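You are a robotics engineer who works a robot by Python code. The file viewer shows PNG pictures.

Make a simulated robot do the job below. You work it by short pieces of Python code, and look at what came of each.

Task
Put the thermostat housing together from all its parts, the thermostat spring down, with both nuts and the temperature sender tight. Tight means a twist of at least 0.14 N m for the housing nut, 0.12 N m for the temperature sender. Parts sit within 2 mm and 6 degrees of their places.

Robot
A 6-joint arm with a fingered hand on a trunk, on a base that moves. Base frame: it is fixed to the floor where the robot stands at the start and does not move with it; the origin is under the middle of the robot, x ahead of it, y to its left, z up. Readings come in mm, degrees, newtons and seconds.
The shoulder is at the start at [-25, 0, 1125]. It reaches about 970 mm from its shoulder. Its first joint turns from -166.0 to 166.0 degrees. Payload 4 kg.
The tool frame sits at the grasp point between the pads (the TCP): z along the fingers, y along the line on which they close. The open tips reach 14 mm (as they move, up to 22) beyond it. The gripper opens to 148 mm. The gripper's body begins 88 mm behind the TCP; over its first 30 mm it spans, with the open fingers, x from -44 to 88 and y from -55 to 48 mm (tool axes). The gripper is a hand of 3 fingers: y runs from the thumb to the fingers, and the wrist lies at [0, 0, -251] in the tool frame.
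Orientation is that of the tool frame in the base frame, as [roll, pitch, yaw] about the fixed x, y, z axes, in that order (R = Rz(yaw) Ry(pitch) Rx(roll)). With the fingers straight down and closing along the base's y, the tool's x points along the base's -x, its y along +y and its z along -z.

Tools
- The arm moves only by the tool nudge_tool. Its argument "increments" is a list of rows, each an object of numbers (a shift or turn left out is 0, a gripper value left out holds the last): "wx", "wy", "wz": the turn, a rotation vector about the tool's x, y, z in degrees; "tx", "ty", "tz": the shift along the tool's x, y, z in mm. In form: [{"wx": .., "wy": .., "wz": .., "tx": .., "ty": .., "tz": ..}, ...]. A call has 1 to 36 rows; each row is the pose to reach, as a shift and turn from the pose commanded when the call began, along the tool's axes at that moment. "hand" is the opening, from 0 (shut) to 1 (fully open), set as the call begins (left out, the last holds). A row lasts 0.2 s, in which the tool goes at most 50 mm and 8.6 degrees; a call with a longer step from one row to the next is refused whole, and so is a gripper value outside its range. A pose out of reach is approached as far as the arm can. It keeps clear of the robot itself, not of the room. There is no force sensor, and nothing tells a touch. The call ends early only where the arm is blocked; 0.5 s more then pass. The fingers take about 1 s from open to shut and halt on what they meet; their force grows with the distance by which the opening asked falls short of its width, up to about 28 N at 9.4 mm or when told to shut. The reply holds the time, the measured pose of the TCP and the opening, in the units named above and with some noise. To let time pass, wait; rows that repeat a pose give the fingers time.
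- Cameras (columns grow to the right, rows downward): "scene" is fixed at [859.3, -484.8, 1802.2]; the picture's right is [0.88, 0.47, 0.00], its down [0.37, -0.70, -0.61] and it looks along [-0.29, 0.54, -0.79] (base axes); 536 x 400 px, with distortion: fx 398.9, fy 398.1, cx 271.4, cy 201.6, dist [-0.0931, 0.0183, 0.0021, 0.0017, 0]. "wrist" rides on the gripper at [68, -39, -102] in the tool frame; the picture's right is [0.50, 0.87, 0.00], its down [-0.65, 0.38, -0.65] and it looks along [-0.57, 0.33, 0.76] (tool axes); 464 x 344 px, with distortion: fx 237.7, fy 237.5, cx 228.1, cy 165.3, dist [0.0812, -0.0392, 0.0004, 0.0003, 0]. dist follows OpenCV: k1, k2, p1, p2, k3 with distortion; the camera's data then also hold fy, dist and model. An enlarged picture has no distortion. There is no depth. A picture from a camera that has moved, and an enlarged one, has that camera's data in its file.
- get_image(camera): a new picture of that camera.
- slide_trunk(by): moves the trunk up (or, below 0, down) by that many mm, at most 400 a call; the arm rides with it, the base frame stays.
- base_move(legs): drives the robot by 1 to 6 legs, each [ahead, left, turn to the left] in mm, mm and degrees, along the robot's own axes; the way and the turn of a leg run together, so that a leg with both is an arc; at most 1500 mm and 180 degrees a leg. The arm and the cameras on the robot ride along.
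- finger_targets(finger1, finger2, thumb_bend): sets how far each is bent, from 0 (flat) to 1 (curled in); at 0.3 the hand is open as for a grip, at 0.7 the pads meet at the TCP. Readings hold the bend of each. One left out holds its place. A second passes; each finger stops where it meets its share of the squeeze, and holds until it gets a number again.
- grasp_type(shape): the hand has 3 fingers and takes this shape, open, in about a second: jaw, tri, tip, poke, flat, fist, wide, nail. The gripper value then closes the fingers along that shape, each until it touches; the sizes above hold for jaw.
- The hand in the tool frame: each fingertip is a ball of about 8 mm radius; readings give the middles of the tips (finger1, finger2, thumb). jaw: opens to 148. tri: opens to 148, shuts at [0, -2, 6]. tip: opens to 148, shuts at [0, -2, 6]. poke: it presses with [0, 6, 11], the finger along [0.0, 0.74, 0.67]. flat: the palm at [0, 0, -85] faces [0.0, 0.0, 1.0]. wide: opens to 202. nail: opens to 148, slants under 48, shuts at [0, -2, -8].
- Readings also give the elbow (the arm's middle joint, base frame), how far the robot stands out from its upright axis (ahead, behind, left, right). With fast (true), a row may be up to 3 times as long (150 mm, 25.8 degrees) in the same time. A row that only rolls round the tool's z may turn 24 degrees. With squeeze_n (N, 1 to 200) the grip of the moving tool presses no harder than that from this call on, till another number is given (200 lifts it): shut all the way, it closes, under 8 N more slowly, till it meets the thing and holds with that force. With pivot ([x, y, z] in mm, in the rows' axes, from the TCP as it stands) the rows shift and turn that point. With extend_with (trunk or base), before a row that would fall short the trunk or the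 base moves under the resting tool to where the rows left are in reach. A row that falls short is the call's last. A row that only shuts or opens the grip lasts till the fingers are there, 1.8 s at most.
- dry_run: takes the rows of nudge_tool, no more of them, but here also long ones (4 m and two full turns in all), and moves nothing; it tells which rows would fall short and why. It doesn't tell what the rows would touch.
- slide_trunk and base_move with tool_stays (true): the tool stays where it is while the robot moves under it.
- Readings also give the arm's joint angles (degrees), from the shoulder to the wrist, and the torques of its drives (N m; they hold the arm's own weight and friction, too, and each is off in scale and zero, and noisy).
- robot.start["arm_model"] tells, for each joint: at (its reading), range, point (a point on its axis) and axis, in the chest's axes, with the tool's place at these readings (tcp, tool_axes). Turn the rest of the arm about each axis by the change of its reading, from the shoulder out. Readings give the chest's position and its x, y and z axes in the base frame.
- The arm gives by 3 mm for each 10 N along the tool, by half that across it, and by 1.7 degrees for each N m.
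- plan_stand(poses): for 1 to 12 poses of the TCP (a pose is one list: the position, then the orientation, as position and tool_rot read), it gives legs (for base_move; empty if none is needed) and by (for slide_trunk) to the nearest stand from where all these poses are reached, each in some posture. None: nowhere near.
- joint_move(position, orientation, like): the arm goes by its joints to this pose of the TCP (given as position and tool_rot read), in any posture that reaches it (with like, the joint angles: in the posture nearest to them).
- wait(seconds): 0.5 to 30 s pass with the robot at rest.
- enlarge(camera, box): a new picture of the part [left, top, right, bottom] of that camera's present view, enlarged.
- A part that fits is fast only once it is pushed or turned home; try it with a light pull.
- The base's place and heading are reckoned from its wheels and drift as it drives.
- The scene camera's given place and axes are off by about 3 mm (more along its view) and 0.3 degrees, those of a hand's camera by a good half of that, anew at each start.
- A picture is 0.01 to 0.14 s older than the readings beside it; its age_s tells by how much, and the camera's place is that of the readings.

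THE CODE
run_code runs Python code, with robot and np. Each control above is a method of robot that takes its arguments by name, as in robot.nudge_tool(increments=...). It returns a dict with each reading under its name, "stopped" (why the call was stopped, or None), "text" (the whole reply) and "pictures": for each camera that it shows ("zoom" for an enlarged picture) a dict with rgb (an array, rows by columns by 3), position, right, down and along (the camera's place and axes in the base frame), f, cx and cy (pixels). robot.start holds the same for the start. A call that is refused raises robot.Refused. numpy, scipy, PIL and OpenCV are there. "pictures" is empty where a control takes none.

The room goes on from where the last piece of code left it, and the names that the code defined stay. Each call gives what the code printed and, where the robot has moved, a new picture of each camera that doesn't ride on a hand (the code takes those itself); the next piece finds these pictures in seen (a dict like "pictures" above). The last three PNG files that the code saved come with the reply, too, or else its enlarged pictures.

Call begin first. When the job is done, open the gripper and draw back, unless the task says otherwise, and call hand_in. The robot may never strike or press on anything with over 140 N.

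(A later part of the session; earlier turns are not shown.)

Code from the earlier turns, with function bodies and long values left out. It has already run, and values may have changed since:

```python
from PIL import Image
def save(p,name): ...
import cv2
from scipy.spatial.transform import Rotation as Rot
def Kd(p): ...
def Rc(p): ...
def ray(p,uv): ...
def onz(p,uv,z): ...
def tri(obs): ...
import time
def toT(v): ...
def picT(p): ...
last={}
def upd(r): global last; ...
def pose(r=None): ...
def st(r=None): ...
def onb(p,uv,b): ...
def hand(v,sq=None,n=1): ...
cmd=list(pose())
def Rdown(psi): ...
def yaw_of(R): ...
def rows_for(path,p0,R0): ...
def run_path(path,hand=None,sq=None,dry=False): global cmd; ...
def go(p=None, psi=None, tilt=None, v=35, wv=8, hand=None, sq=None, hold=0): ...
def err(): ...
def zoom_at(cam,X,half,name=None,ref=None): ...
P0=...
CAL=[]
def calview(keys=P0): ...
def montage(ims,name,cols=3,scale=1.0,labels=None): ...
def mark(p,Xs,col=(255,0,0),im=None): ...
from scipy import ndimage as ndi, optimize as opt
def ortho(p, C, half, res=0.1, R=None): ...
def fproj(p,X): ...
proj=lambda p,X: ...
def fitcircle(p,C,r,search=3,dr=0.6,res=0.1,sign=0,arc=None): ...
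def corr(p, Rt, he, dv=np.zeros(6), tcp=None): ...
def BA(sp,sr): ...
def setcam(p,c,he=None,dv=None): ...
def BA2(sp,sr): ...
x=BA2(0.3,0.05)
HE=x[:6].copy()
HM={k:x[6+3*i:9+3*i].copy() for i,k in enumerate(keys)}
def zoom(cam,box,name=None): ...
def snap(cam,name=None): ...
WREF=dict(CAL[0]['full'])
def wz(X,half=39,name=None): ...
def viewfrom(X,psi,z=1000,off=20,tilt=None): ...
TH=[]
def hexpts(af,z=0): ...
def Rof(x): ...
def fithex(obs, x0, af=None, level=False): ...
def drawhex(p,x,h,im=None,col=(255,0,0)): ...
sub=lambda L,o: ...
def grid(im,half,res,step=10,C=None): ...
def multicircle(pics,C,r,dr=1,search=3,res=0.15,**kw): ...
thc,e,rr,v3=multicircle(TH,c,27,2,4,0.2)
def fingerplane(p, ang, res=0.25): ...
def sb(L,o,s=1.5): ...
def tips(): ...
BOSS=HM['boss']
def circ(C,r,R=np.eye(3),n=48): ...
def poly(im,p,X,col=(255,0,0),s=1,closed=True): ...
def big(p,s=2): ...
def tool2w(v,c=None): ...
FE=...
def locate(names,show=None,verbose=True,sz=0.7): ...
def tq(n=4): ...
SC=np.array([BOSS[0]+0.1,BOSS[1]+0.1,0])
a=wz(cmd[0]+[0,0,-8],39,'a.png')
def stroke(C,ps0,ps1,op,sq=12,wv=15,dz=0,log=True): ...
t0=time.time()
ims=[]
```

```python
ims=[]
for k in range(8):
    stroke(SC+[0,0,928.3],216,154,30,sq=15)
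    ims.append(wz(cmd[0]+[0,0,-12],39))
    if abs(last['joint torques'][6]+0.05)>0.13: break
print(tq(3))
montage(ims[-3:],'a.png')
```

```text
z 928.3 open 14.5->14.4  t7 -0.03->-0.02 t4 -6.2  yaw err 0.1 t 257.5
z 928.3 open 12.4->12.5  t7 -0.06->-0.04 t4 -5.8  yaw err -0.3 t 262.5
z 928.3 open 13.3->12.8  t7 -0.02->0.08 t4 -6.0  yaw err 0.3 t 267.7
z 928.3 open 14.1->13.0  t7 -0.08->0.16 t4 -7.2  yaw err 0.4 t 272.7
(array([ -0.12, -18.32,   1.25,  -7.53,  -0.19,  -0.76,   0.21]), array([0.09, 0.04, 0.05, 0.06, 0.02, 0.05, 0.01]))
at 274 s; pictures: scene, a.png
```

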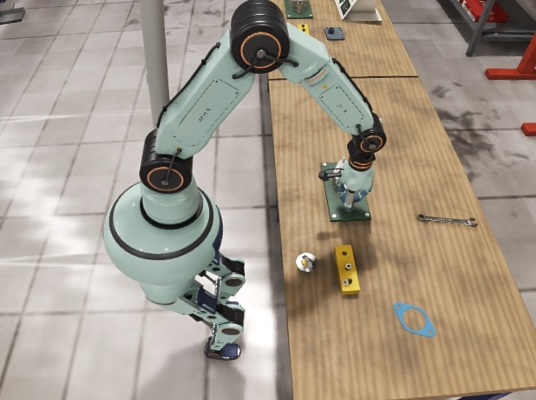

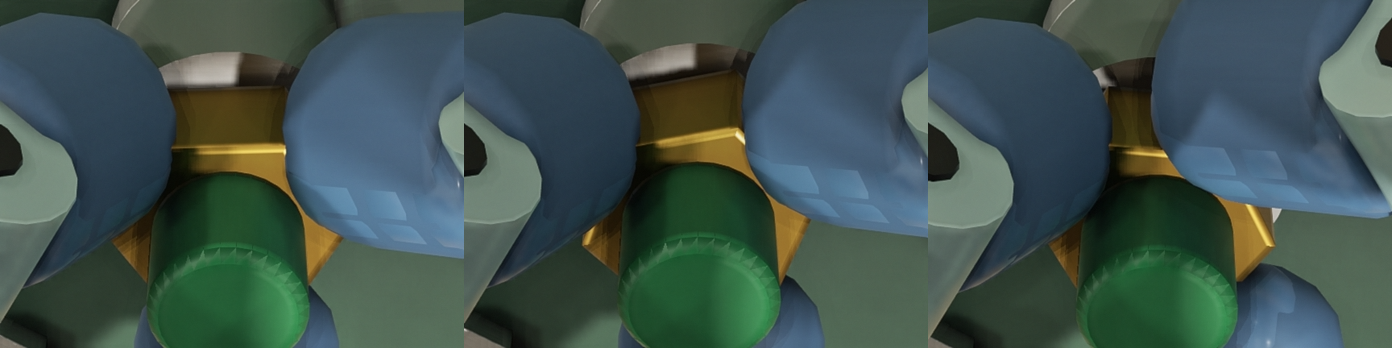

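```python
hand(34/148,n=2); print(tq(3)); go(SC+[0,0,929.3],psi=210,wv=8,hold=1); print(tq(3))
a=wz([BOSS[0],BOSS[1],922],39,'a.png'); print(locate(['studR','studL']))
Image.fromarray(grid(ortho(a,[BOSS[0],BOSS[1],925],16,0.05),16,0.05,5)).save('b.png')
```

```text
(array([ -1.22, -16.63,   1.22,  -5.41,  -0.21,   0.06,  -0.08]), array([0.02, 0.13, 0.07, 0.07, 0.02, 0.  , 0.  ]))
(array([ -1.23, -16.46,   1.35,  -5.29,  -0.18,   0.01,  -0.04]), array([0.09, 0.2 , 0.1 , 0.02, 0.01, 0.05, 0.02]))
   studR [ 0.42 -2.08  0.  ] 2.98 0.42
   studL [ 0.33 -3.61  0.  ] 2.95 0.2
offset [-0.98  0.43  1.07  0.05 -0.   -0.01] rms 0.009
[-0.98  0.43  1.07  0.05 -0.   -0.01]
at 280 s; pictures: scene, a.png, b.png
```

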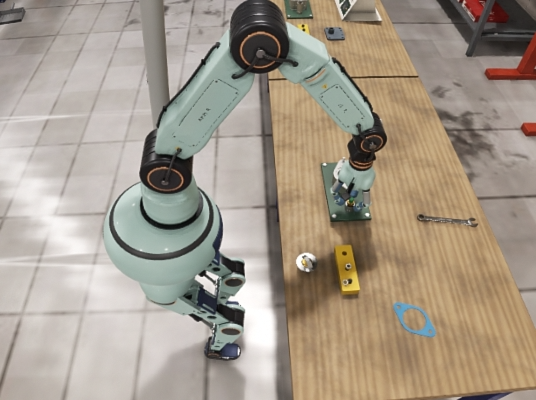

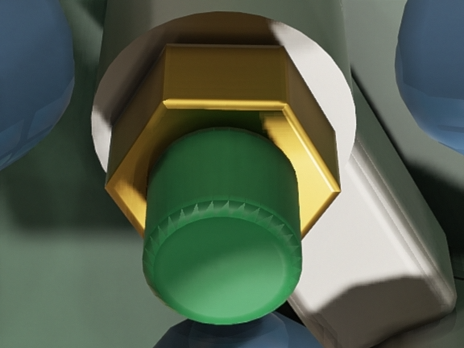

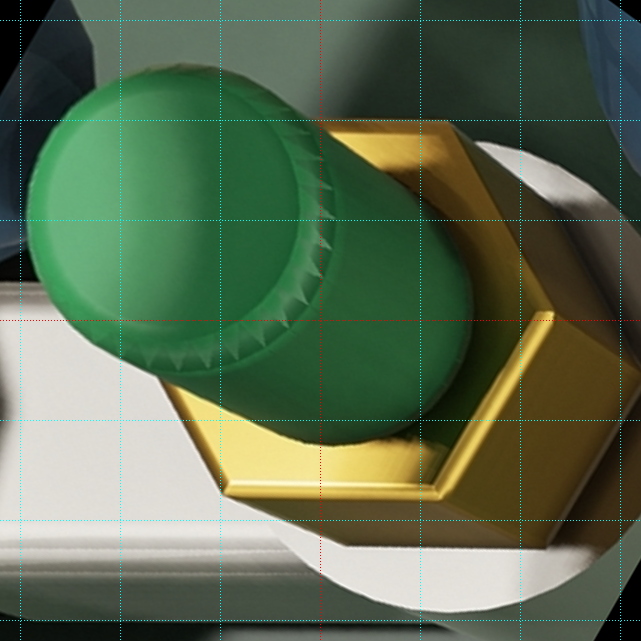

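```python
go(SC+[0.4,-0.2,928.6],hold=1); hand(0,sq=22,n=2); print(last['opening'],tq(2)[0])
for ps in (200,190,180):
    go(psi=ps,wv=5,hold=1); print(ps,last['opening'],tq(2)[0],err()[1])
    if last['joint torques'][6]>0.3: break
b=wz([BOSS[0],BOSS[1],922],39)
hand(34/148,n=2); go(SC+[0,0,929.3],psi=210,wv=8,hold=1)
c=wz([BOSS[0],BOSS[1],922],39); montage([a,b,c],'a.png')
go(SC+[0,0,1000],v=12); print(tq(2)[0])
```

```text
12.6 [ -1.76 -16.71   1.15  -5.23  -0.06   0.16  -0.04]
200 12.5 [ -0.67 -16.55   1.17  -4.7   -0.2    0.33   0.04] [-0.02 -0.22  0.3 ]
190 12.4 [ -1.17 -15.87   1.23  -3.34   0.2    1.06   0.27] [-0.15  0.28  0.6 ]
180 12.4 [ -1.72 -17.19   1.21  -7.27   0.34  -1.25   0.25] [-0.2  0.1  0.4]
[ -1.38 -15.37   1.18  -6.13  -0.2    0.06  -0.07]
at 295 s; pictures: scene, a.png
```

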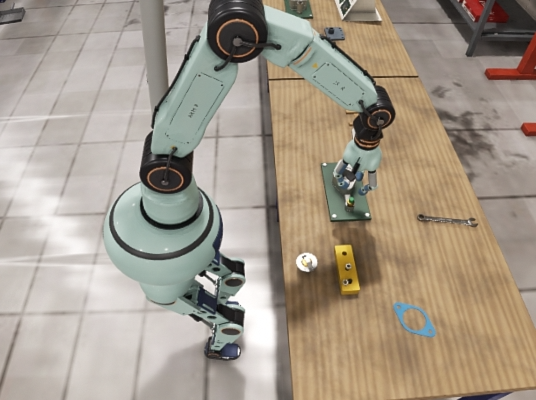

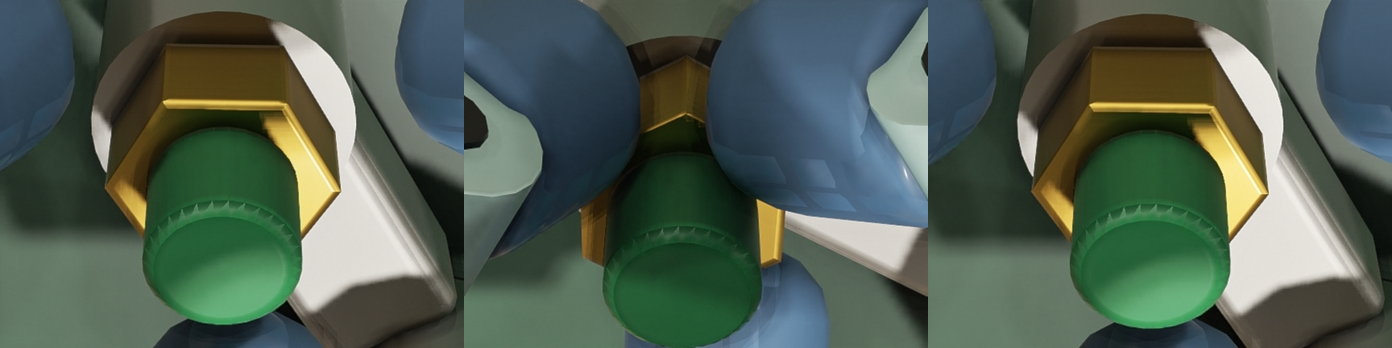

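```python
hand(1.0,sq=200)
go([760,-300,1010],100); go([790,-290,965],0,hold=1)
a=wz([595,-367,900],39,'a.png'); snap('wrist','b.png'); st()
```

```text
t 302.5 pos [ 787.77 -290.09  964.9 ] rpy [-179.9    0.2    0. ] open 147.9 jaw bend [0.3, 0.3, 0.3] q [8.1, 26.5, 0.0, 97.0, 1.4, 49.2, 79.0]
at 303 s; pictures: scene, a.png, b.png
```

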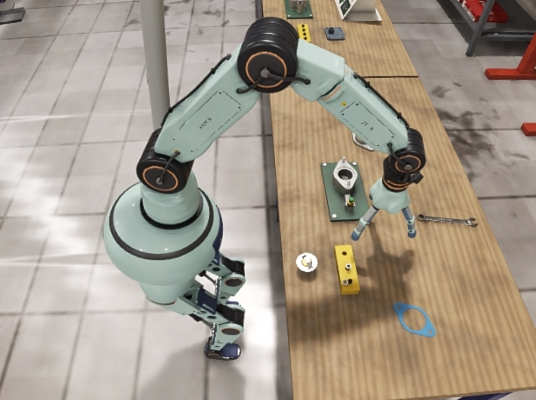

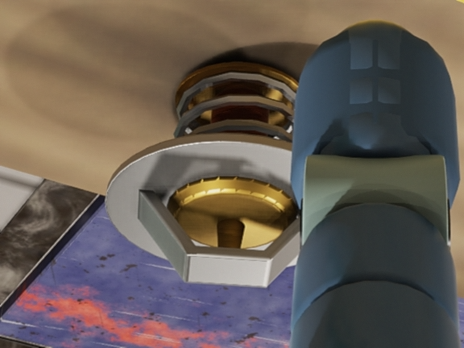

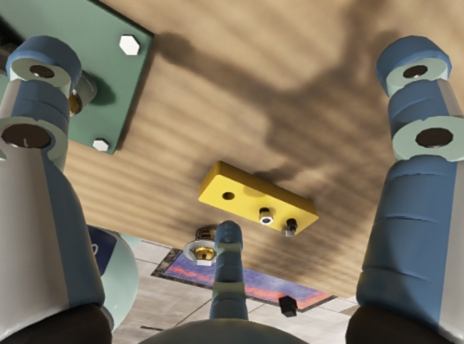

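```python
bt,e=tri([(TH[0],np.mean([(224,120),(178,156),(242,217),(287,178)],0)),(TH[1],np.mean([(190,179),(235,220),(169,268),(123,229)],0)),(TH[2],np.mean([(221,226),(176,260),(238,311),(282,277)],0)),(a,np.mean([(187,283),(268,287),(190,254),(271,259)],0))]); print(bt,e)
go([700,-330,1000],60); 
TP=np.array([595.2,-367.2,0])+4*np.array([0.923,0.384,0])
go(TP+[0,0,990],112.6); hand(34/148,n=2)
go(TP+[0,0,945],v=15,hold=1)
b=wz([595.2,-367.2,912],60); X,rr,s_,v=fitcircle(b,thc,27,2.5,0.6,0.15); print(X,rr)
go(TP+[0,0,927.5],v=6,hold=1); st()
c=wz([595.2,-367.2,912],60); X,rr,s_,v2=fitcircle(c,thc,27,2.5,0.6,0.15); print(X,rr)
montage([b,c,cv2.resize(v2,(348,348))],'a.png'); s=zoom_at('scene',cmd[0]+[5,0,-10],45,'b.png')
```

```text
[ 595.36 -367.27  921.61] [0.64, 1.15, 0.61, 0.65]
[ 596.06 -366.1   908.54] 27.200324786597214
t 311.1 pos [ 598.56 -365.31  927.8 ] rpy [179.9   0.1 112.5] open 33.3 jaw bend [0.61, 0.61, 0.61] q [25.8, 13.6, 0.0, 130.5, 6.9, 29.2, -56.1]
[ 595.35 -365.69  908.54] 27.14145906627121
at 311 s; pictures: scene, a.png, b.png
```

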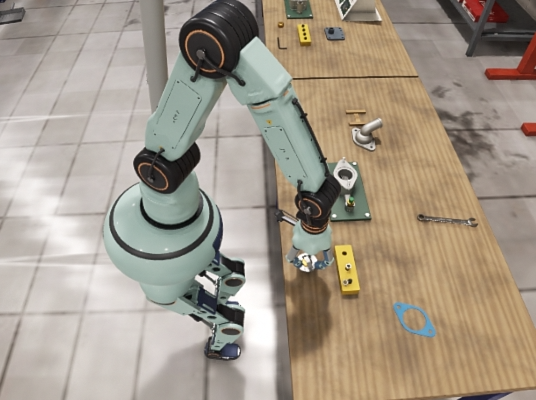

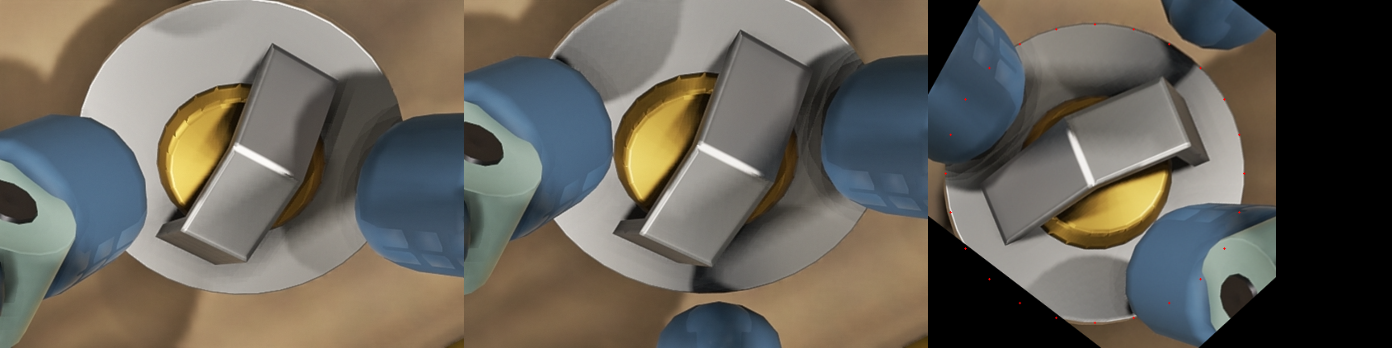

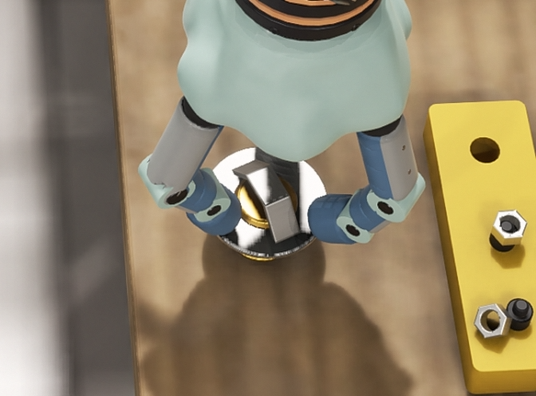

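```python
go(TP+[-0.2,1.5,926.2],hold=1)
r=hand(0,sq=6,n=3); print(r['opening'],r['fingertips'])
b=wz([595.2,-366,912],60)
go(cmd[0]+[0,0,10],v=3,hold=1); print(last['opening'],last['fingertips'])
c=wz(cmd[0]+[-3,-1,-14],60)
montage([b,c],'a.png',2,1.4); s=zoom_at('scene',cmd[0]+[5,0,-10],45,'b.png')
```

```text
14.1 [[11.9, 8.1, 4.8], [-10.0, 6.6, 4.9], [0.2, -16.0, 5.4]]
13.9 [[11.9, 8.1, 4.8], [-10.0, 6.6, 4.9], [0.2, -16.0, 5.4]]
at 315 s; pictures: scene, a.png, b.png
```

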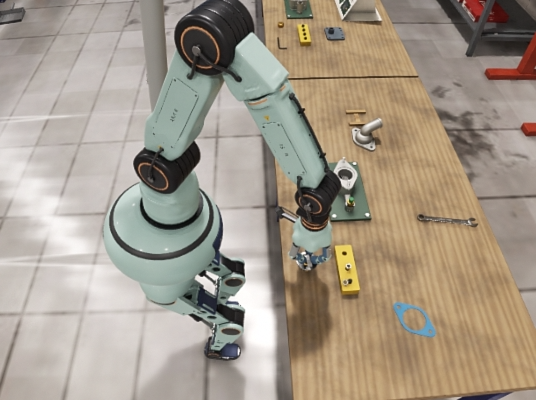

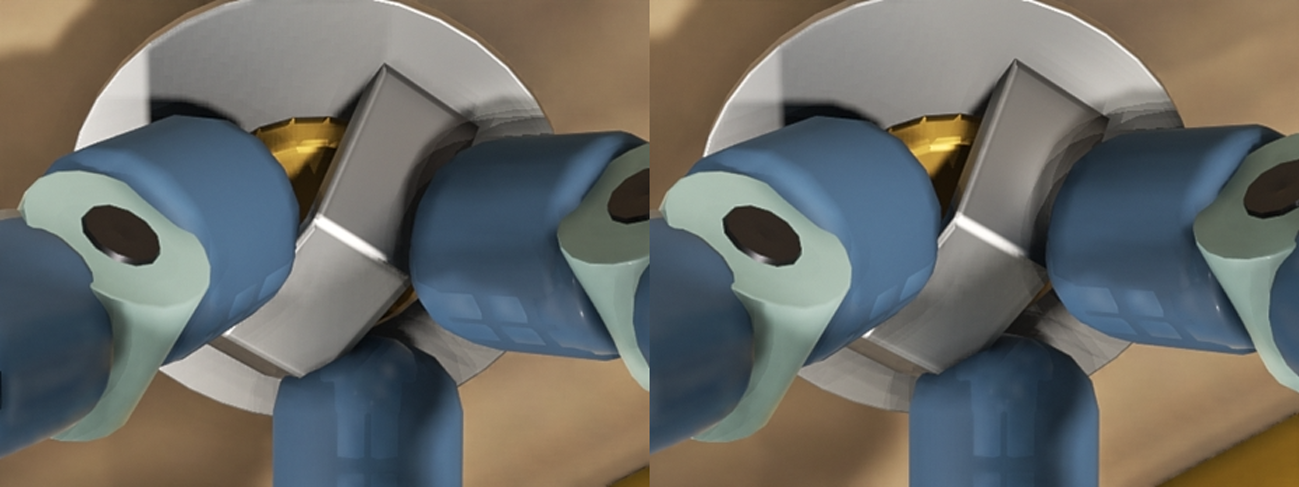

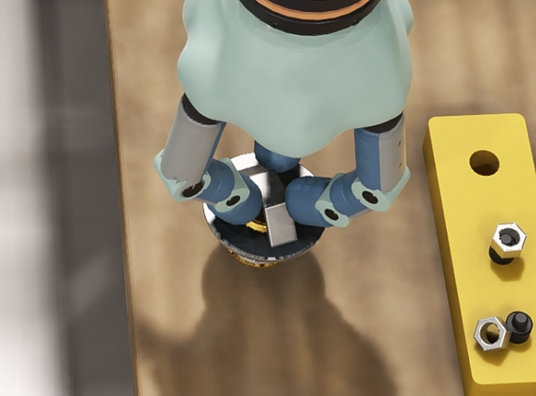

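```python
def fingermask(p):
    im=p['rgb'].astype(np.float32); r,g,b=im[...,0],im[...,1],im[...,2]
    m=((b>r*1.25+4)&(b<190)&(b>=g))|((g>r*1.06+2)&(g>b*1.0)&(b>r*1.0)&(g>90))
    m=ndi.binary_opening(m,iterations=2)
    return ndi.binary_dilation(m,iterations=4)
def seg(A,B,n=10):
    A=np.array(A,float);B=np.array(B,float); s=(np.arange(n)+0.5)/n*0.86+0.07
    return [(A+(B-A)*t,(B-A)/np.linalg.norm(B-A)) for t in s]
def cir(C,r,n=72,arc=(0,360)):
    return [(np.array(C,float)+r*np.array([np.cos(t),np.sin(t),0]),np.array([-np.sin(t),np.cos(t),0])) for t in np.radians(np.linspace(arc[0],arc[1],n,endpoint=False))]
def apply(x,R0,X): return x[:3]+np.asarray(X)@(Rot.from_rotvec(x[3:6],degrees=True).as_matrix()@R0).T
def edgefit(pics,model,C0,R0,ranges=(14,8,5,3,2),mask=True,prior=(30,30,30,30,30,30),name=None,thr=0.02,s=2):
    Pm=np.array([m[0] for m in model]); Tm=np.array([m[1] for m in model]); x=np.r_[C0,0,0,0.]; x0=x.copy(); pre=[]
    for p in pics:
        g=ndi.gaussian_filter(np.log(p['rgb'].astype(np.float32)+20),(0.8,0.8,0))
        mk=(mask(p) if callable(mask) else fingermask(p)) if mask else np.zeros(g.shape[:2],bool); pre.append((g,mk))
    for rg in ranges:
        data=[]
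        for p,(g,mk) in zip(pics,pre):
            q=proj(p,apply(x,R0,Pm)); t=proj(p,apply(x,R0,Pm+0.1*Tm))-q; t/=np.linalg.norm(t,axis=1)[:,None]; n=np.c_[-t[:,1],t[:,0]]
            ss=np.arange(-rg-1,rg+1.01,0.25); pts=q[:,None]+ss[None,:,None]*n[:,None]
            prof=np.stack([sum(ndi.map_coordinates(g[...,c],[pts[...,1]+k*t[:,None,1],pts[...,0]+k*t[:,None,0]],order=1,mode='nearest') for k in(-1.5,0,1.5))/3 for c in range(3)],-1)
            d=np.linalg.norm(prof[:,8:]-prof[:,:-8],axis=-1)/2; sm=ss[4:-4]
            j=(np.sqrt(d)*np.exp(-0.5*(sm/(rg*1.2))**2)).argmax(1); e=q+sm[j][:,None]*n
            Hh,Ww=mk.shape; ok=(e[:,0]>3)&(e[:,0]<Ww-4)&(e[:,1]>3)&(e[:,1]<Hh-4)&(d[np.arange(len(j)),j]>thr)
            ok[ok]&=~mk[e[ok,1].round().astype(int),e[ok,0].round().astype(int)]
            data.append((p,ok,e,n))
        def f(x,pr=True):
            res=[((proj(p,apply(x,R0,Pm[ok]))-e[ok])*n[ok]).sum(1) for p,ok,e,n in data if ok.any()]
            return np.concatenate(res+([(x-x0)/np.array(prior)] if pr else []))
        x=opt.least_squares(f,x,loss='cauchy',f_scale=max(rg/4,0.5)).x
    r=f(x,False); R=Rot.from_rotvec(x[3:6],degrees=True).as_matrix()@R0
    if name:
        ims=[]
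        for p,ok,e,n in data:
            im=big(p,s)
            for u in (proj(p,apply(x,R0,Pm))+.5)*s-.5: 
                if np.abs(u).max()<1e4: cv2.circle(im,(int(round(u[0])),int(round(u[1]))),1,(255,0,0),-1)
            for u in (e[ok]+.5)*s-.5: cv2.circle(im,(int(round(u[0])),int(round(u[1]))),1,(0,255,0),-1)
            ims.append(im)
        montage(ims,name,min(len(ims),2))
    return x[:3],R,(len(r),round(float(np.median(np.abs(r))),2))
Rz=lambda a: Rot.from_euler('z',a,degrees=True).as_matrix()
# bridge dimensions from the earlier views
def th_local(X): return Rz(-67.4).T@(X-thc)
for uv in [(182,38),(134,79),(323,179)]: print(th_local(onz(TH[0],uv,thc[2])))
for uv in [(238,105),(279,145),(91,222)]: print(th_local(onz(TH[1],uv,thc[2])))
for uv in [(190,179),(235,220),(169,268),(123,229)]: print(th_local(onz(TH[1],uv,921.6)))
go(cmd[0]+[0,0,60],v=10,hold=1)
c=wz(cmd[0]+[-3,-1,-17],65,'a.png')
```

```text
[20.44 -6.52  0.  ]
[20.63  5.47  0.  ]
[-19.11  -6.29   0.  ]
[-20.1  -4.4   0. ]
[-20.13   7.14   0.  ]
[19.23 -4.96  0.  ]
[-8.47 -4.58 13.06]
[-8.43  7.52 13.06]
[ 8.47  7.17 13.06]
[ 8.39 -5.15 13.06]
at 317 s; pictures: scene, a.png
```

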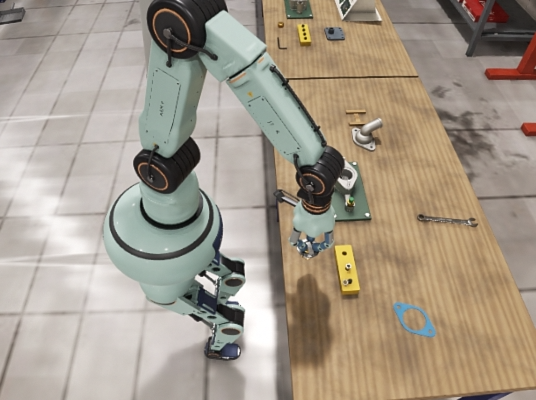

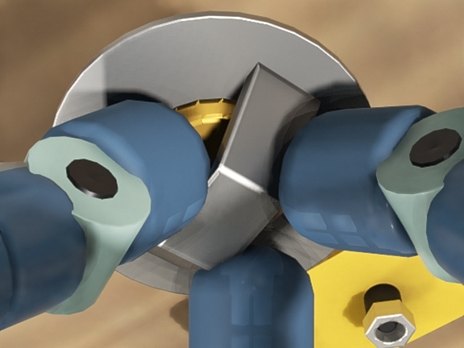

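```python
def ptsfit(p,pairs,circles,C0,R0):
    def f(x):
        R=Rot.from_rotvec(x[3:6],degrees=True).as_matrix()@R0; res=[]
        for X,uv in pairs: res+=list(proj(p,x[:3]+R@np.array(X,float))[0]-uv)
        for Cc,r_,uvs in circles:
            c0=x[:3]+R@np.array(Cc,float)
            for uv in uvs:
                o,v=ray(p,uv); t=((c0-o)@R[:,2])/(v@R[:,2]); res.append((np.linalg.norm(o+t*v-c0)-r_)*p['f']/t)
        return np.array(res)
    o=opt.least_squares(f,np.r_[C0,0,0,0]); return o.x[:3],Rot.from_rotvec(o.x[3:],degrees=True).as_matrix()@R0,np.sqrt(np.mean(o.fun**2))
C,R,e=ptsfit(c,[((-19.8,-6,0),(259,63)),((-19.8,6,0),(319,100)),((-8.4,-6,13.1),(219,168)),((8.4,-6,13.1),(160,247)),((8.4,6,13.1),(204,270))],
   [((0,0,0),27,[(54,125),(80,70),(130,35),(200,16),(270,27),(330,58),(369,105),(118,272),(185,293)])],cmd[0]+[-3,-1,-17],Rz(-67.4))
print(C-cmd[0],R[:,2],e)
THM=cir((0,0,0),27,120)+seg((-19.8,-6,0),(-19.8,6,0),8)+seg((-19.8,-6,0),(-8.4,-6,13.1),12)+seg((-8.4,-6,13.1),(8.4,-6,13.1),8)+seg((8.4,-6,13.1),(8.4,6,13.1),8)+seg((-8.4,6,13.1),(8.4,6,13.1),8)
C,R,e=edgefit([c],THM,C,R,ranges=(3,2,2),name='a.png'); print(C-cmd[0],R[:,2],np.degrees(np.arccos(R[2,2])),e)
th_in=(cmd[1].T@(C-cmd[0]),cmd[1].T@R)
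```

```text
[ -4.85  -3.68 -17.22] [0.09 0.04 0.99] 3.8789470160331043
[ -4.8   -2.99 -16.29] [0.08 0.04 1.  ] 4.890190275092257 (89, 0.26)
at 317 s; pictures: a.png
```

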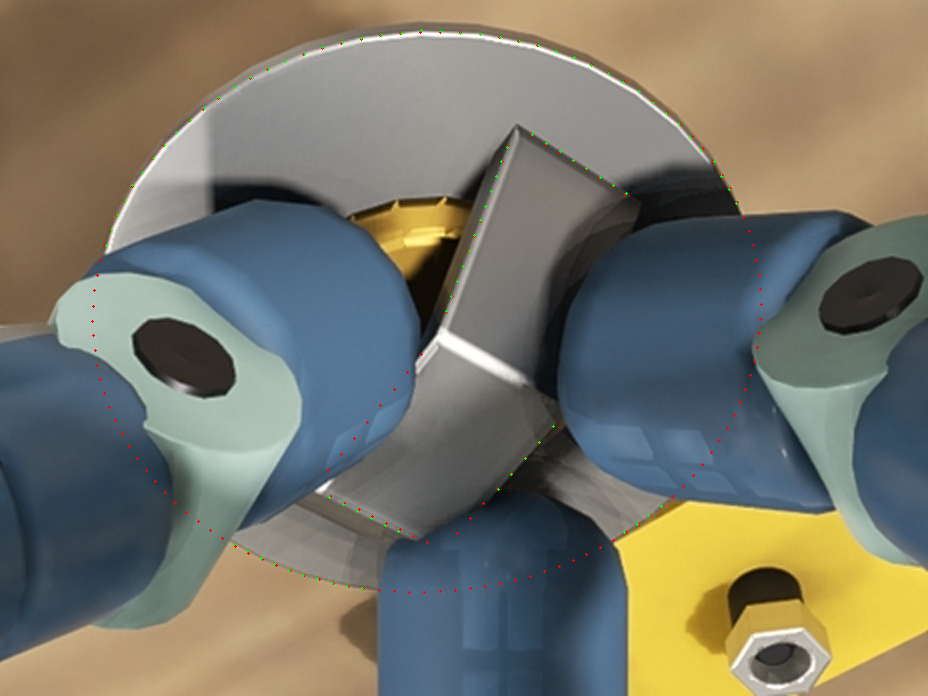

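```python
def obj_pose(inh,c=None):
    c=c or cmd; return c[0]+c[1]@inh[0], c[1]@inh[1]
def go_obj(Ct,psi,inh,**kw):
    n=Rdown(psi)@inh[1][:,2]; ax=np.cross(n,[0,0,1.]); s_=np.linalg.norm(ax)
    tilt=ax/s_*np.degrees(np.arctan2(s_,n[2])) if s_>1e-9 else np.zeros(3)
    R=Rot.from_rotvec(tilt,degrees=True).as_matrix()@Rdown(psi)
    return go(np.array(Ct,float)-R@inh[0],psi,tilt=tilt,**kw)
BORE=HM['bore']
go_obj([600,-360,1005],112.6,th_in,v=10)
go_obj([BORE[0],BORE[1],1005],165,th_in,v=20,wv=5)
go_obj([BORE[0],BORE[1],965],165,th_in,v=10,hold=1); st()
def refit_th(name=None):
    global th_in
    C,R=obj_pose(th_in); c=wz(C,65)
    C2,R2,e=edgefit([c],THM,C,R,ranges=(5,3,2,2),name=name); print('thermo',C2,R2[:,2],e)
    return C2,R2
C2,R2=refit_th('a.png'); snap('wrist','b.png')
d=locate(['studR','studL','bore'],'c.png')
```

```text
t 322.4 pos [736.92 -90.26 981.4 ] rpy [175.3  -0.4 164.7] open 14.0 jaw bend [0.67, 0.68, 0.66] q [-13.4, 18.4, 0.0, 108.3, 3.8, 44.2, -66.2]
thermo [737.52 -93.26 965.15] [0.02 0.01 1.  ] (89, 0.2)
   studR [-0.3  -0.08  0.  ] 2.98 0.28
   studL [ 0.88 -3.53  0.  ] 2.96 0.17
   bore [-0.29 -0.    0.  ] 22.21 0.27
offset [-3.3   0.85  4.9  -0.56 -0.47  0.41] rms 0.623
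at 322 s; pictures: scene, a.png, b.png, c.png
```

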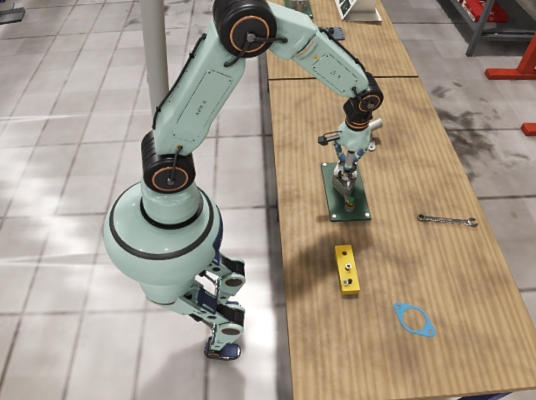

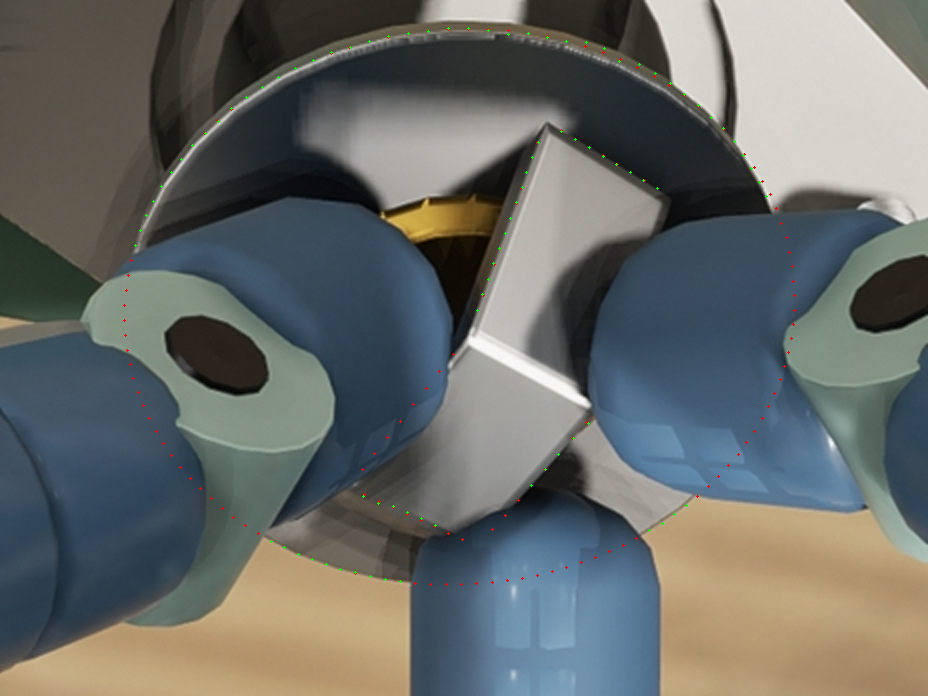

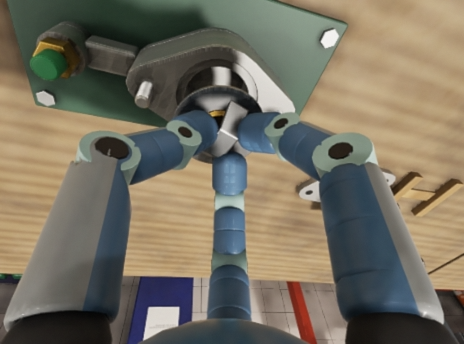

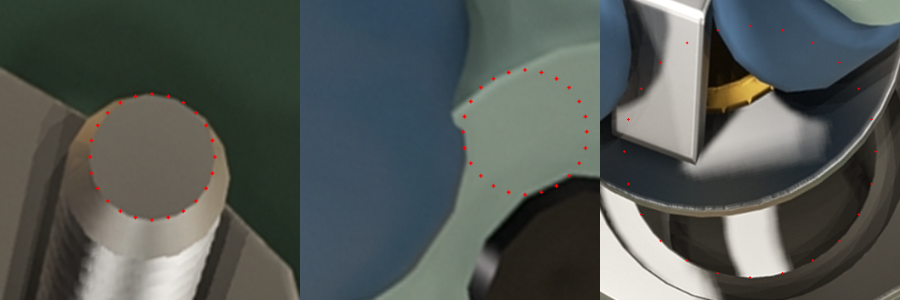

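```python
def blob(p,X,half=10,res=0.08):
    im=ortho(p,X,half,res); g=im.astype(np.float32); n=g.shape[0]; v=g.min(2)
    core=np.median(v[n//2-12:n//2+12,n//2-12:n//2+12]); yy,xx=np.mgrid[:n,:n]; rr=np.hypot(xx-n//2,yy-n//2)*res
    bg=np.median(v[(rr>8.5)&(rr<10)]); m=v>(core+bg)/2
    lab,k=ndi.label(ndi.binary_opening(m,iterations=2)); l=lab[n//2,n//2]
    if l==0: return np.array(X,float),0,im
    m=ndi.binary_fill_holes(lab==l); cy,cx=ndi.center_of_mass(m); area=m.sum()*res*res
    vis=im.copy(); vis[m^ndi.binary_erosion(m)]=(255,0,0)
    return np.array(X,float)+[-(cy-n//2)*res,-(cx-n//2)*res,0],area,vis
dvs=x[18:].reshape(-1,6) if len(x)>18 else None
for k in ['bNR','bFR','bNL','bFL']:
    obs=[]
    for i,dd in enumerate(CAL):
        if k in dd['z']:
            q=setcam(dd['z'][k],dd['cmd'],HE,dvs[i]); Y,ar,v=blob(q,np.array(P0[k])+[1.5,0.5,2]); obs.append((q,proj(q,Y)[0],ar))
    ars=np.array([o[2] for o in obs]); med=np.median(ars); good=[o[:2] for o in obs if abs(o[2]-med)<0.04*med]
    X,e=tri(good); print(k,X,e,ars); HM[k]=X
```

```text
bNR [ 689.87 -217.8   894.38] [0.08, 0.1, 0.08, 0.21, 0.06] [109.57 108.7  111.88 107.38 110.02]
bFR [ 784.39 -218.25  894.63] [0.15, 0.13, 0.27, 0.06, 0.13, 0.15] [107.24 108.76 108.9  111.07 112.9  110.38]
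Traceback (most recent call last):
  File "code48", line 18, in <module>
    X,e=tri(good); print(k,X,e,ars); HM[k]=X
        ~~~^^^^^^
  File "code3", line 18, in tri
    X=np.linalg.solve(A,b); return X,[round(float(np.linalg.norm(M@(X-o))),2) for o,M in rs]
numpy.linalg.LinAlgError: Singular matrix
at 322 s; pictures: none, as the robot has not moved
```

```python
vs=[]
for k,g0 in [('bNL',[690.9,-40,894.4]),('bFL',[785.4,-40,894.4])]:
    for i,dd in enumerate(CAL):
        if k in dd['z']:
            q=setcam(dd['z'][k],dd['cmd'],HE,dvs[i]); vs.append(grid(ortho(q,g0,20,0.2),20,0.2,5))
montage(vs,'a.png',6)
```

```text
at 322 s; pictures: a.png
```

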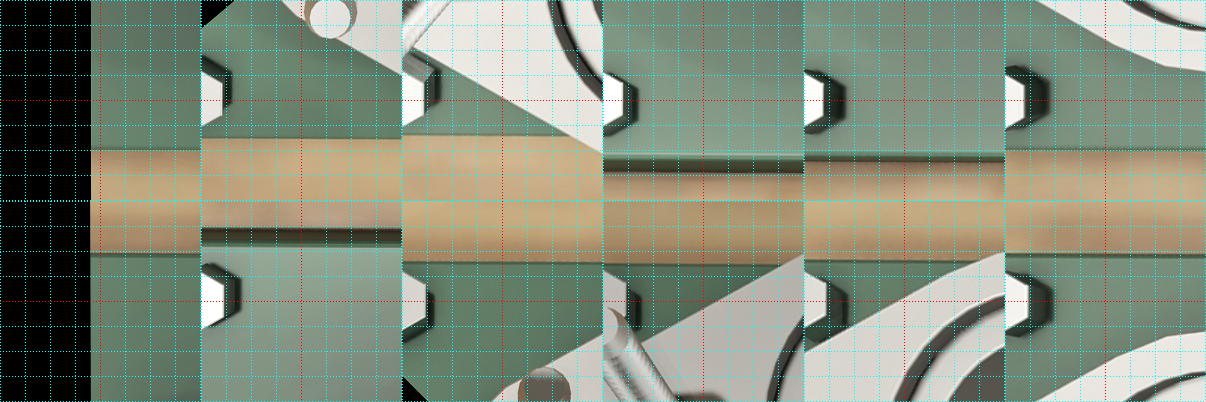

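```python
for k,g0 in [('bNL',[690.9,-18.8,894.4]),('bFL',[785.4,-19,894.4])]:
    obs=[]
    for i,dd in enumerate(CAL):
        if k in dd['z']:
            q=setcam(dd['z'][k],dd['cmd'],HE,dvs[i]); Y,ar,v=blob(q,g0); obs.append((q,proj(q,Y)[0],ar))
    good=[o[:2] for o in obs if abs(o[2]-109)<5]
    X,e=tri(good); print(k,X,e,[round(o[2]) for o in obs]); HM[k]=X
def locate(names=None,show=None,verbose=True,sz=0.7):
    names=names or ['studR','studL','bNR','bFR','bNL','bFL']
    obs=[];vs=[]; ref=setcam(WREF,(cmd[0],cmd[1])); full=snap('wrist'); fm=fingermask(full)
    for k in names:
        X=HM[k]
        if (Rc(ref)@(X-ref['position']))[2]<30: continue
        u,v=proj(ref,X)[0]
        if not(8<u<456 and 8<v<336): continue
        if k[0]!='b' and fm[int(v),int(u)]: continue
        if k in FE:
            _,r,dr,res=FE[k]; p=wz(X,39 if r<15 else 70); Y,rr,s,vv=fitcircle(p,X,r,2.5,dr,res); ok=s>0.195
        else:
            p=wz(X,39); Y,s,vv=blob(p,X); ok=abs(s-109.5)<5
        if verbose: print('  ',k,Y-X,round(s,2),ok)
        vs.append(cv2.resize(vv,(240,240)))
        if ok: obs.append((p,X,proj(p,Y)[0]))
    if show and vs: montage(vs,show,len(vs))
    if not obs: print('no landmarks'); return None
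    c=(cmd[0].copy(),cmd[1].copy())
    def f(d):
        res=[]
        for p,X,uv in obs:
            q=setcam(p,c,None,d); res+=list((proj(q,X)[0]-uv)/p['f']*np.linalg.norm(X-p['position'])/0.1)
        return np.r_[res,d[:2]/1.0,d[2]/sz,d[3:]/0.07]
    o=opt.least_squares(f,np.zeros(6),loss='cauchy',f_scale=2.5)
    print('offset',o.x,'n',len(obs),'rms',round(np.sqrt(np.mean(o.fun[:-6]**2))*0.1,3))
    return o.x
go_obj([BORE[0],BORE[1],936],165,th_in,v=6,hold=1)
C2,R2=refit_th('a.png'); d=locate(show='b.png'); print('true centre - bore',C2+d[:3]-BORE)
```

```text
bNL [691.02 -18.44 894.64] [0.27, 0.09, 0.06, 0.28] [0, 107, 147, 105, 104, 105]
bFL [785.47 -19.   894.63] [0.07, 0.09, 0.19, 0.15] [0, 105, 108, 152, 108, 106]
thermo [737.35 -93.37 936.51] [0.02 0.01 1.  ] (89, 0.25)
   studR [-1.5  -0.55  0.  ] 0.18 False
   bFR [1.79 0.04 0.  ] 112.3 True
   bNL [ 0.59 -0.08  0.  ] 105.32 True
   bFL [ 0.51 -1.49  0.  ] 113.22 True
offset [-0.9  -0.6   0.07  0.3  -0.01 -0.17] n 3 rms 0.655
true centre - bore [-1.4  -0.78  8.92]
at 324 s; pictures: scene, a.png, b.png
```

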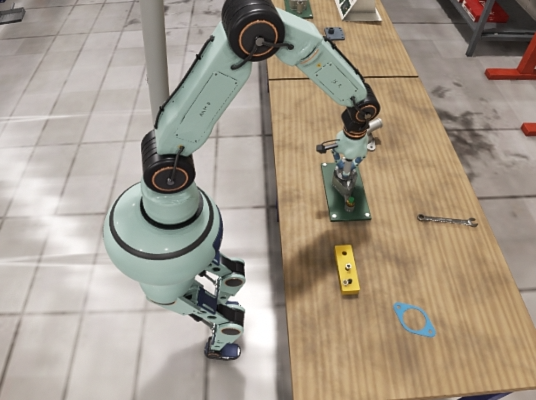

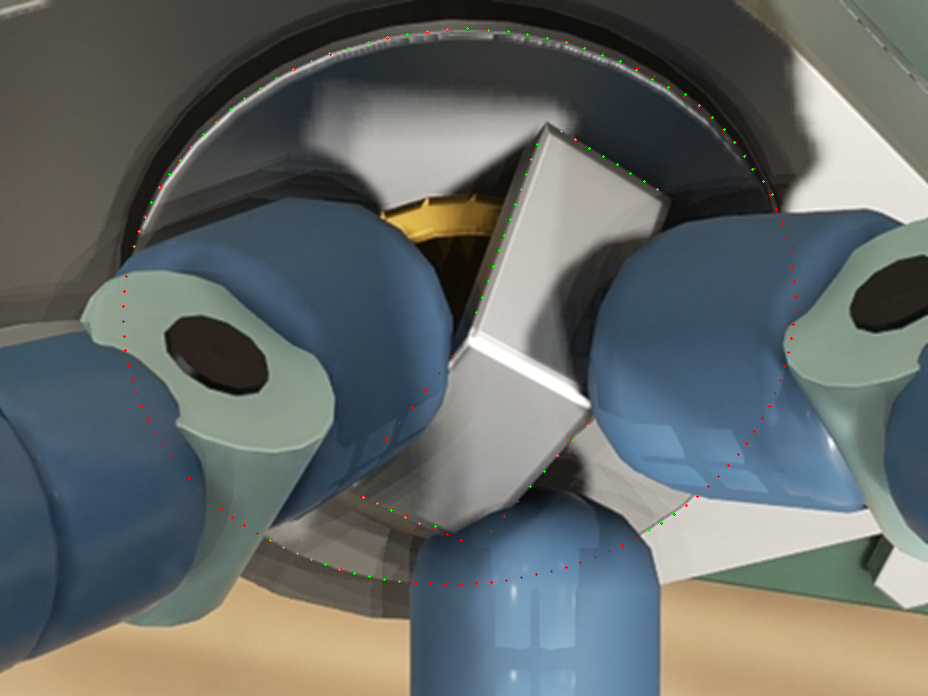

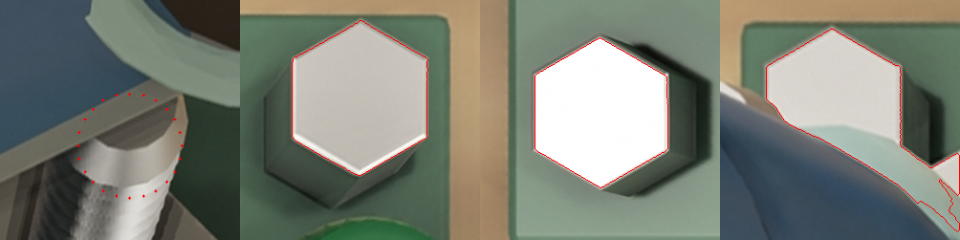

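```python
_blob=blob
def blob(p,X,half=10,res=0.08):
    Y,ar,vis=_blob(p,X,half,res)
    if ar==0: return Y,ar,vis
    m=(vis[...,0]==255)&(vis[...,1]==0); yy,xx=np.nonzero(m); n=vis.shape[0]
    cy=n//2-(Y[0]-X[0])/res; cx=n//2-(Y[1]-X[1])/res; rr=np.hypot(xx-cx,yy-cy)*res
    if rr.max()>6.9 or rr.min()<5.1: ar=-ar
    return Y,ar,vis
d=locate(); print('true centre - bore',C2+d[:3]-BORE)
# recess outer edge from calibration views
pics=[setcam(dd['z']['bore'],dd['cmd'],HE,dvs[i]) for i,dd in enumerate(CAL)]
X,e,rr,v=multicircle(pics,BORE+[0,0,2],28,0.8,1.2,0.15); print('recess',X,e,rr)
montage(v,'a.png',4)
```

```text
studR [-1.54 -0.51  0.  ] 0.18 False
   bFR [1.79 0.04 0.  ] 112.33 True
   bNL [ 0.59 -0.08  0.  ] 105.23 True
   bFL [ 0.51 -1.49  0.  ] -113.3 False
offset [-0.88 -0.07 -0.24  0.04  0.02 -0.26] n 2 rms 0.025
true centre - bore [-1.38 -0.25  8.61]
recess [737.83 -93.18 930.42] [0.08, 0.12, 0.1, 0.08, 0.07, 0.07, 0.02] [np.float64(28.05), np.float64(27.88), np.float64(28.03), np.float64(28.02), np.float64(28.05), np.float64(28.09), np.float64(28.12)]
at 324 s; pictures: a.png
```

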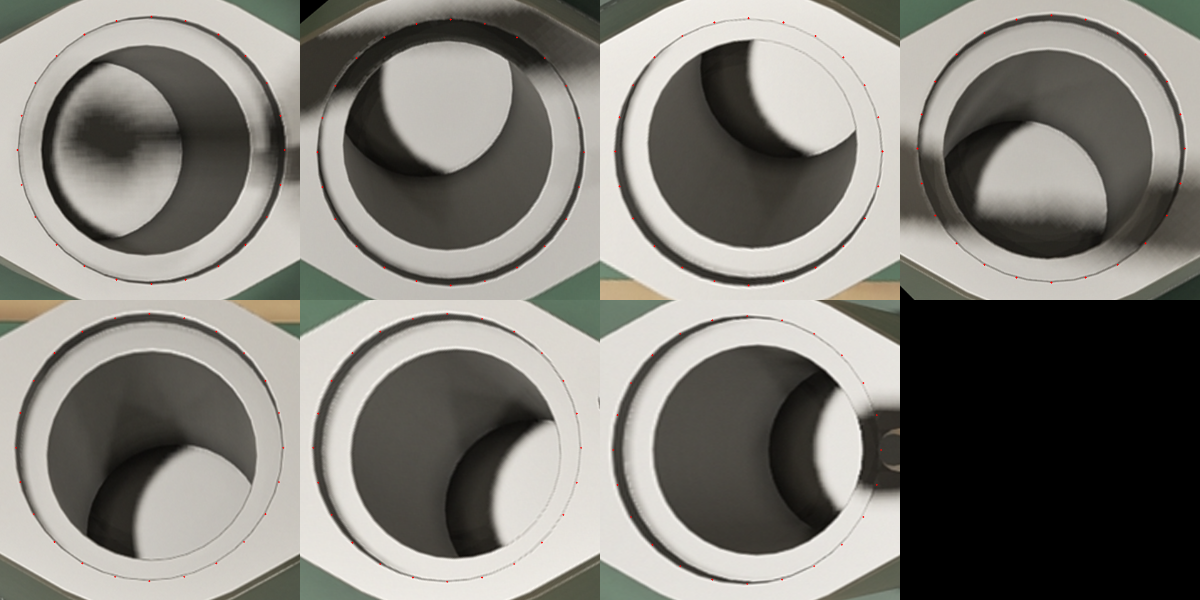

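```python
FACE=930.4
go_obj([BORE[0]+1.0,BORE[1]+0.2,933],165,th_in,v=6,hold=1)
C2,R2=refit_th(); d=locate(verbose=False); print('true centre - bore',C2+d[:3]-BORE, tq(2)[0])
c=wz(C2,65); im=big(c); q=setcam(c,c['cmd'],None,d)
poly(im,q,circ([BORE[0],BORE[1],FACE],28.05,n=90),s=2); Image.fromarray(im).save('a.png'); Image.fromarray(big(c)).save('b.png')
```

```text
thermo [738.97 -93.05 933.09] [-0.01 -0.01  1.  ] (87, 0.23)
offset [-1.11 -0.38 -0.18  0.03  0.02 -0.25] n 2 rms 0.025
true centre - bore [ 0.01 -0.24  5.25] [ -1.59 -16.69   1.18  -5.93  -0.1    0.04  -0.07]
at 325 s; pictures: scene, a.png, b.png
```

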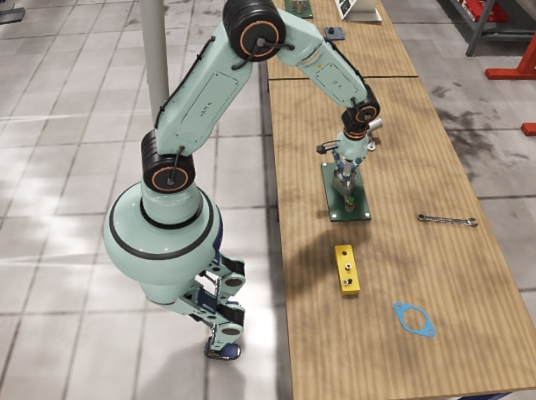

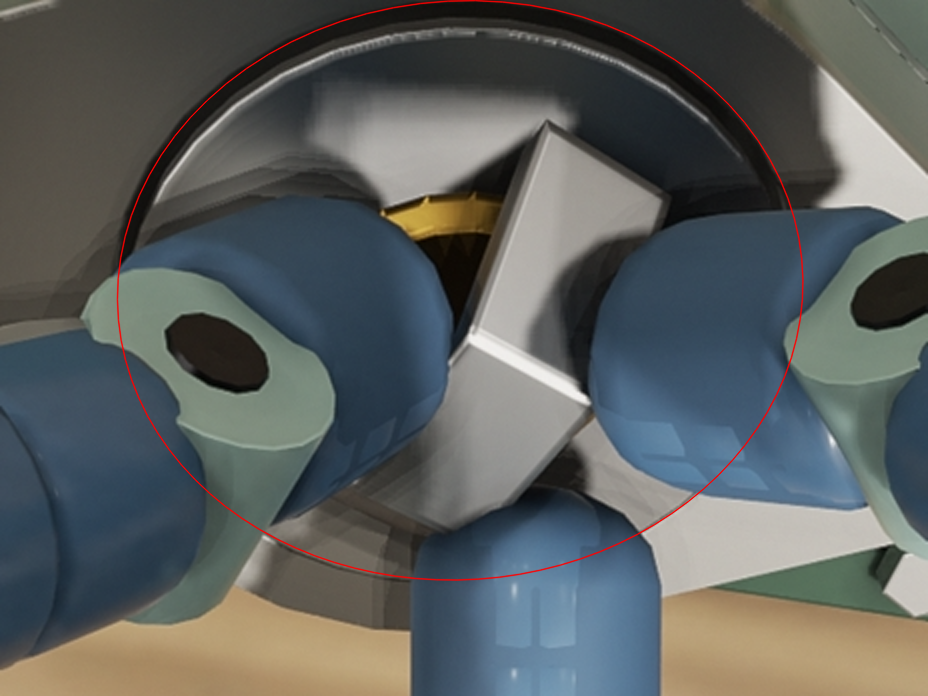

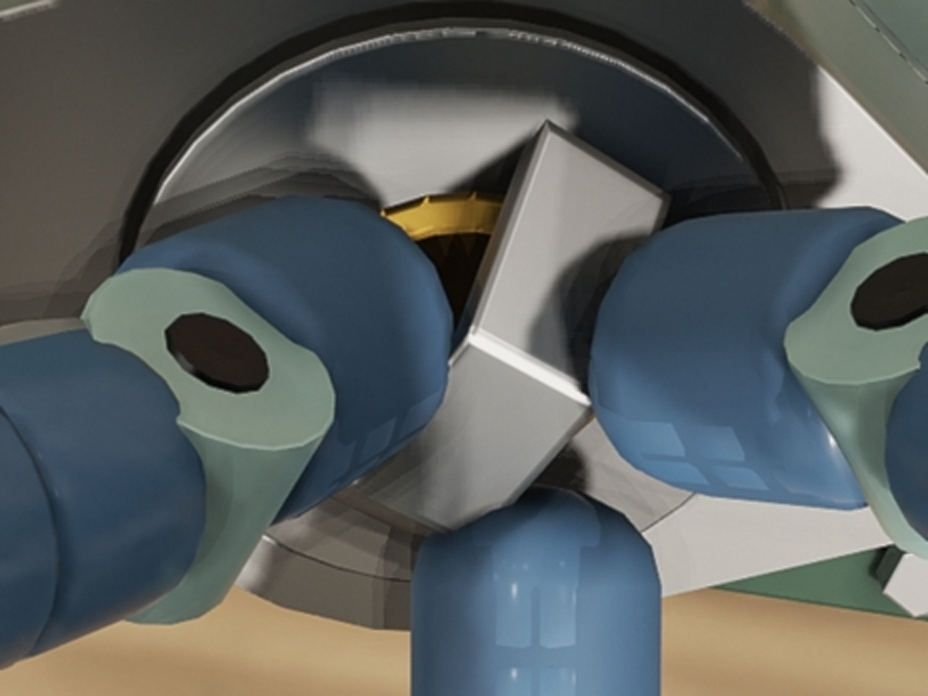

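```python
for z in (931,929.3):
    go_obj([BORE[0]+1.0,BORE[1]+0.3,z],165,th_in,v=2,hold=1)
    C2,R2=refit_th(); print(z,tq(2)[0])
hand(25/148,n=3); print(last['opening'])
go(cmd[0]+[0,0,35],tilt=Rot.from_matrix(cmd[1]@Rdown(165).T).as_rotvec(degrees=True),v=8)
hand(1.0,sq=200); ims=[]
for psi in (165,60):
    viewfrom(BORE,psi,1000,15); d=locate(verbose=False); c=wz(BORE+[0,0,4],70); q=setcam(c,c['cmd'],None,d)
    C,R,e=edgefit([q],THM,BORE+[0,0,2],Rz(-15),ranges=(8,4,2,2),mask=False); print(C-BORE,R[:,2],e); ims.append(big(c,1.5))
montage(ims,'a.png',2)
```

```text
thermo [738.51 -93.03 931.72] [ 0.01 -0.01  1.  ] (88, 0.25)
931 [ -1.42 -15.8    1.21  -5.5   -0.15  -0.06  -0.07]
thermo [738.93 -92.99 929.38] [0. 0. 1.] (87, 0.24)
929.3 [ -1.31 -14.75   1.33  -5.47  -0.28  -0.42  -0.07]
25.7
offset [-0.45  0.43  0.96 -0.1  -0.08  0.02] n 4 rms 0.048
[0.62 0.13 3.1 ] [-0.02 -0.01  1.  ] (164, 0.28)
offset [-1.33  1.    0.56 -0.09  0.07 -0.19] n 4 rms 0.083
[0.41 1.15 4.34] [-0.   -0.01  1.  ] (164, 0.23)
at 337 s; pictures: scene, a.png
```

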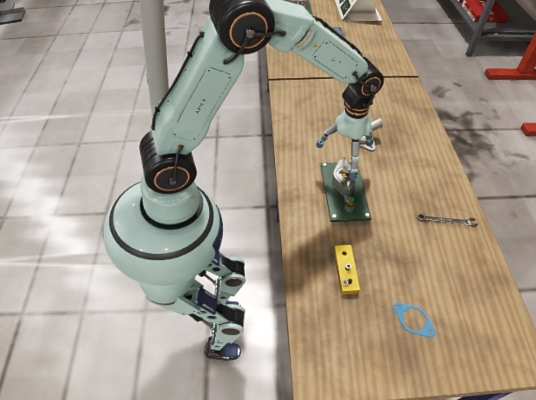

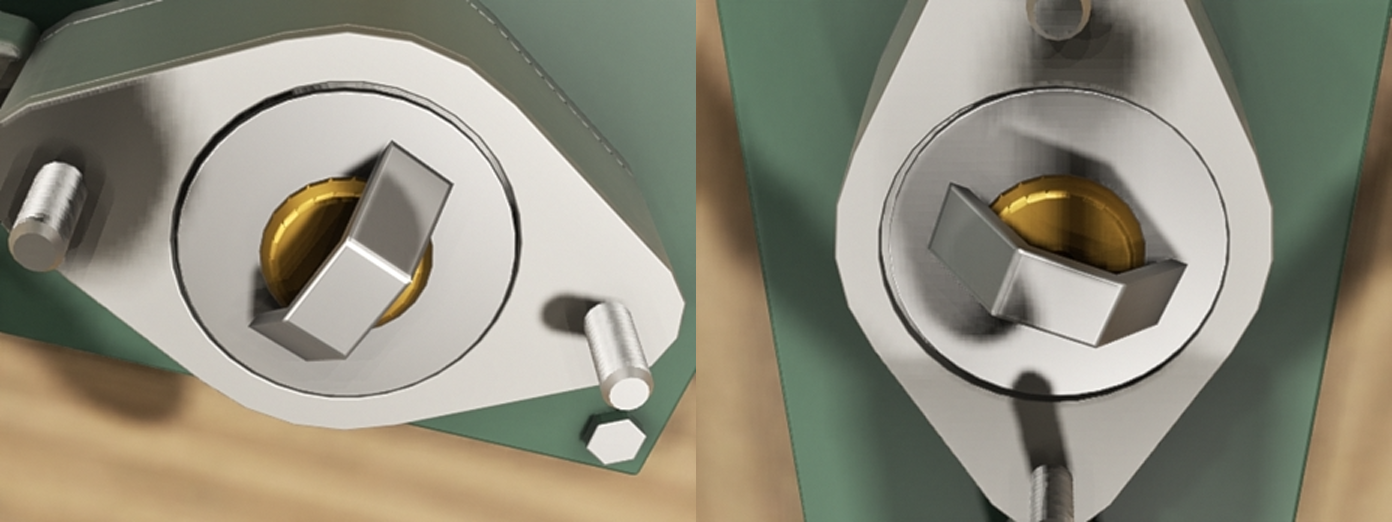

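```python
qs=[]
for psi in (60,165,240):
    viewfrom(BORE,psi,1000,15); d=locate(verbose=False); c=wz(BORE+[0,0,4],70); qs.append(setcam(c,c['cmd'],None,d))
C,R,e=edgefit(qs,THM,BORE+[0,0,2.5],Rz(-15),ranges=(6,3,2,2),mask=False,name='a.png',s=1.3); print(C-BORE,R[:,2],e, 'flange top - face',C[2]-FACE)
```

```text
offset [-1.31  0.88  0.42 -0.07  0.08 -0.19] n 4 rms 0.083
offset [-1.19  0.76  0.63 -0.18 -0.04  0.19] n 4 rms 0.044
offset [-0.38  0.16  0.66  0.01  0.04  0.13] n 3 rms 0.047
[0.59 0.26 2.79] [-0.  0.  1.] (490, 0.28) flange top - face 0.05357132885444571
at 343 s; pictures: scene, a.png
```

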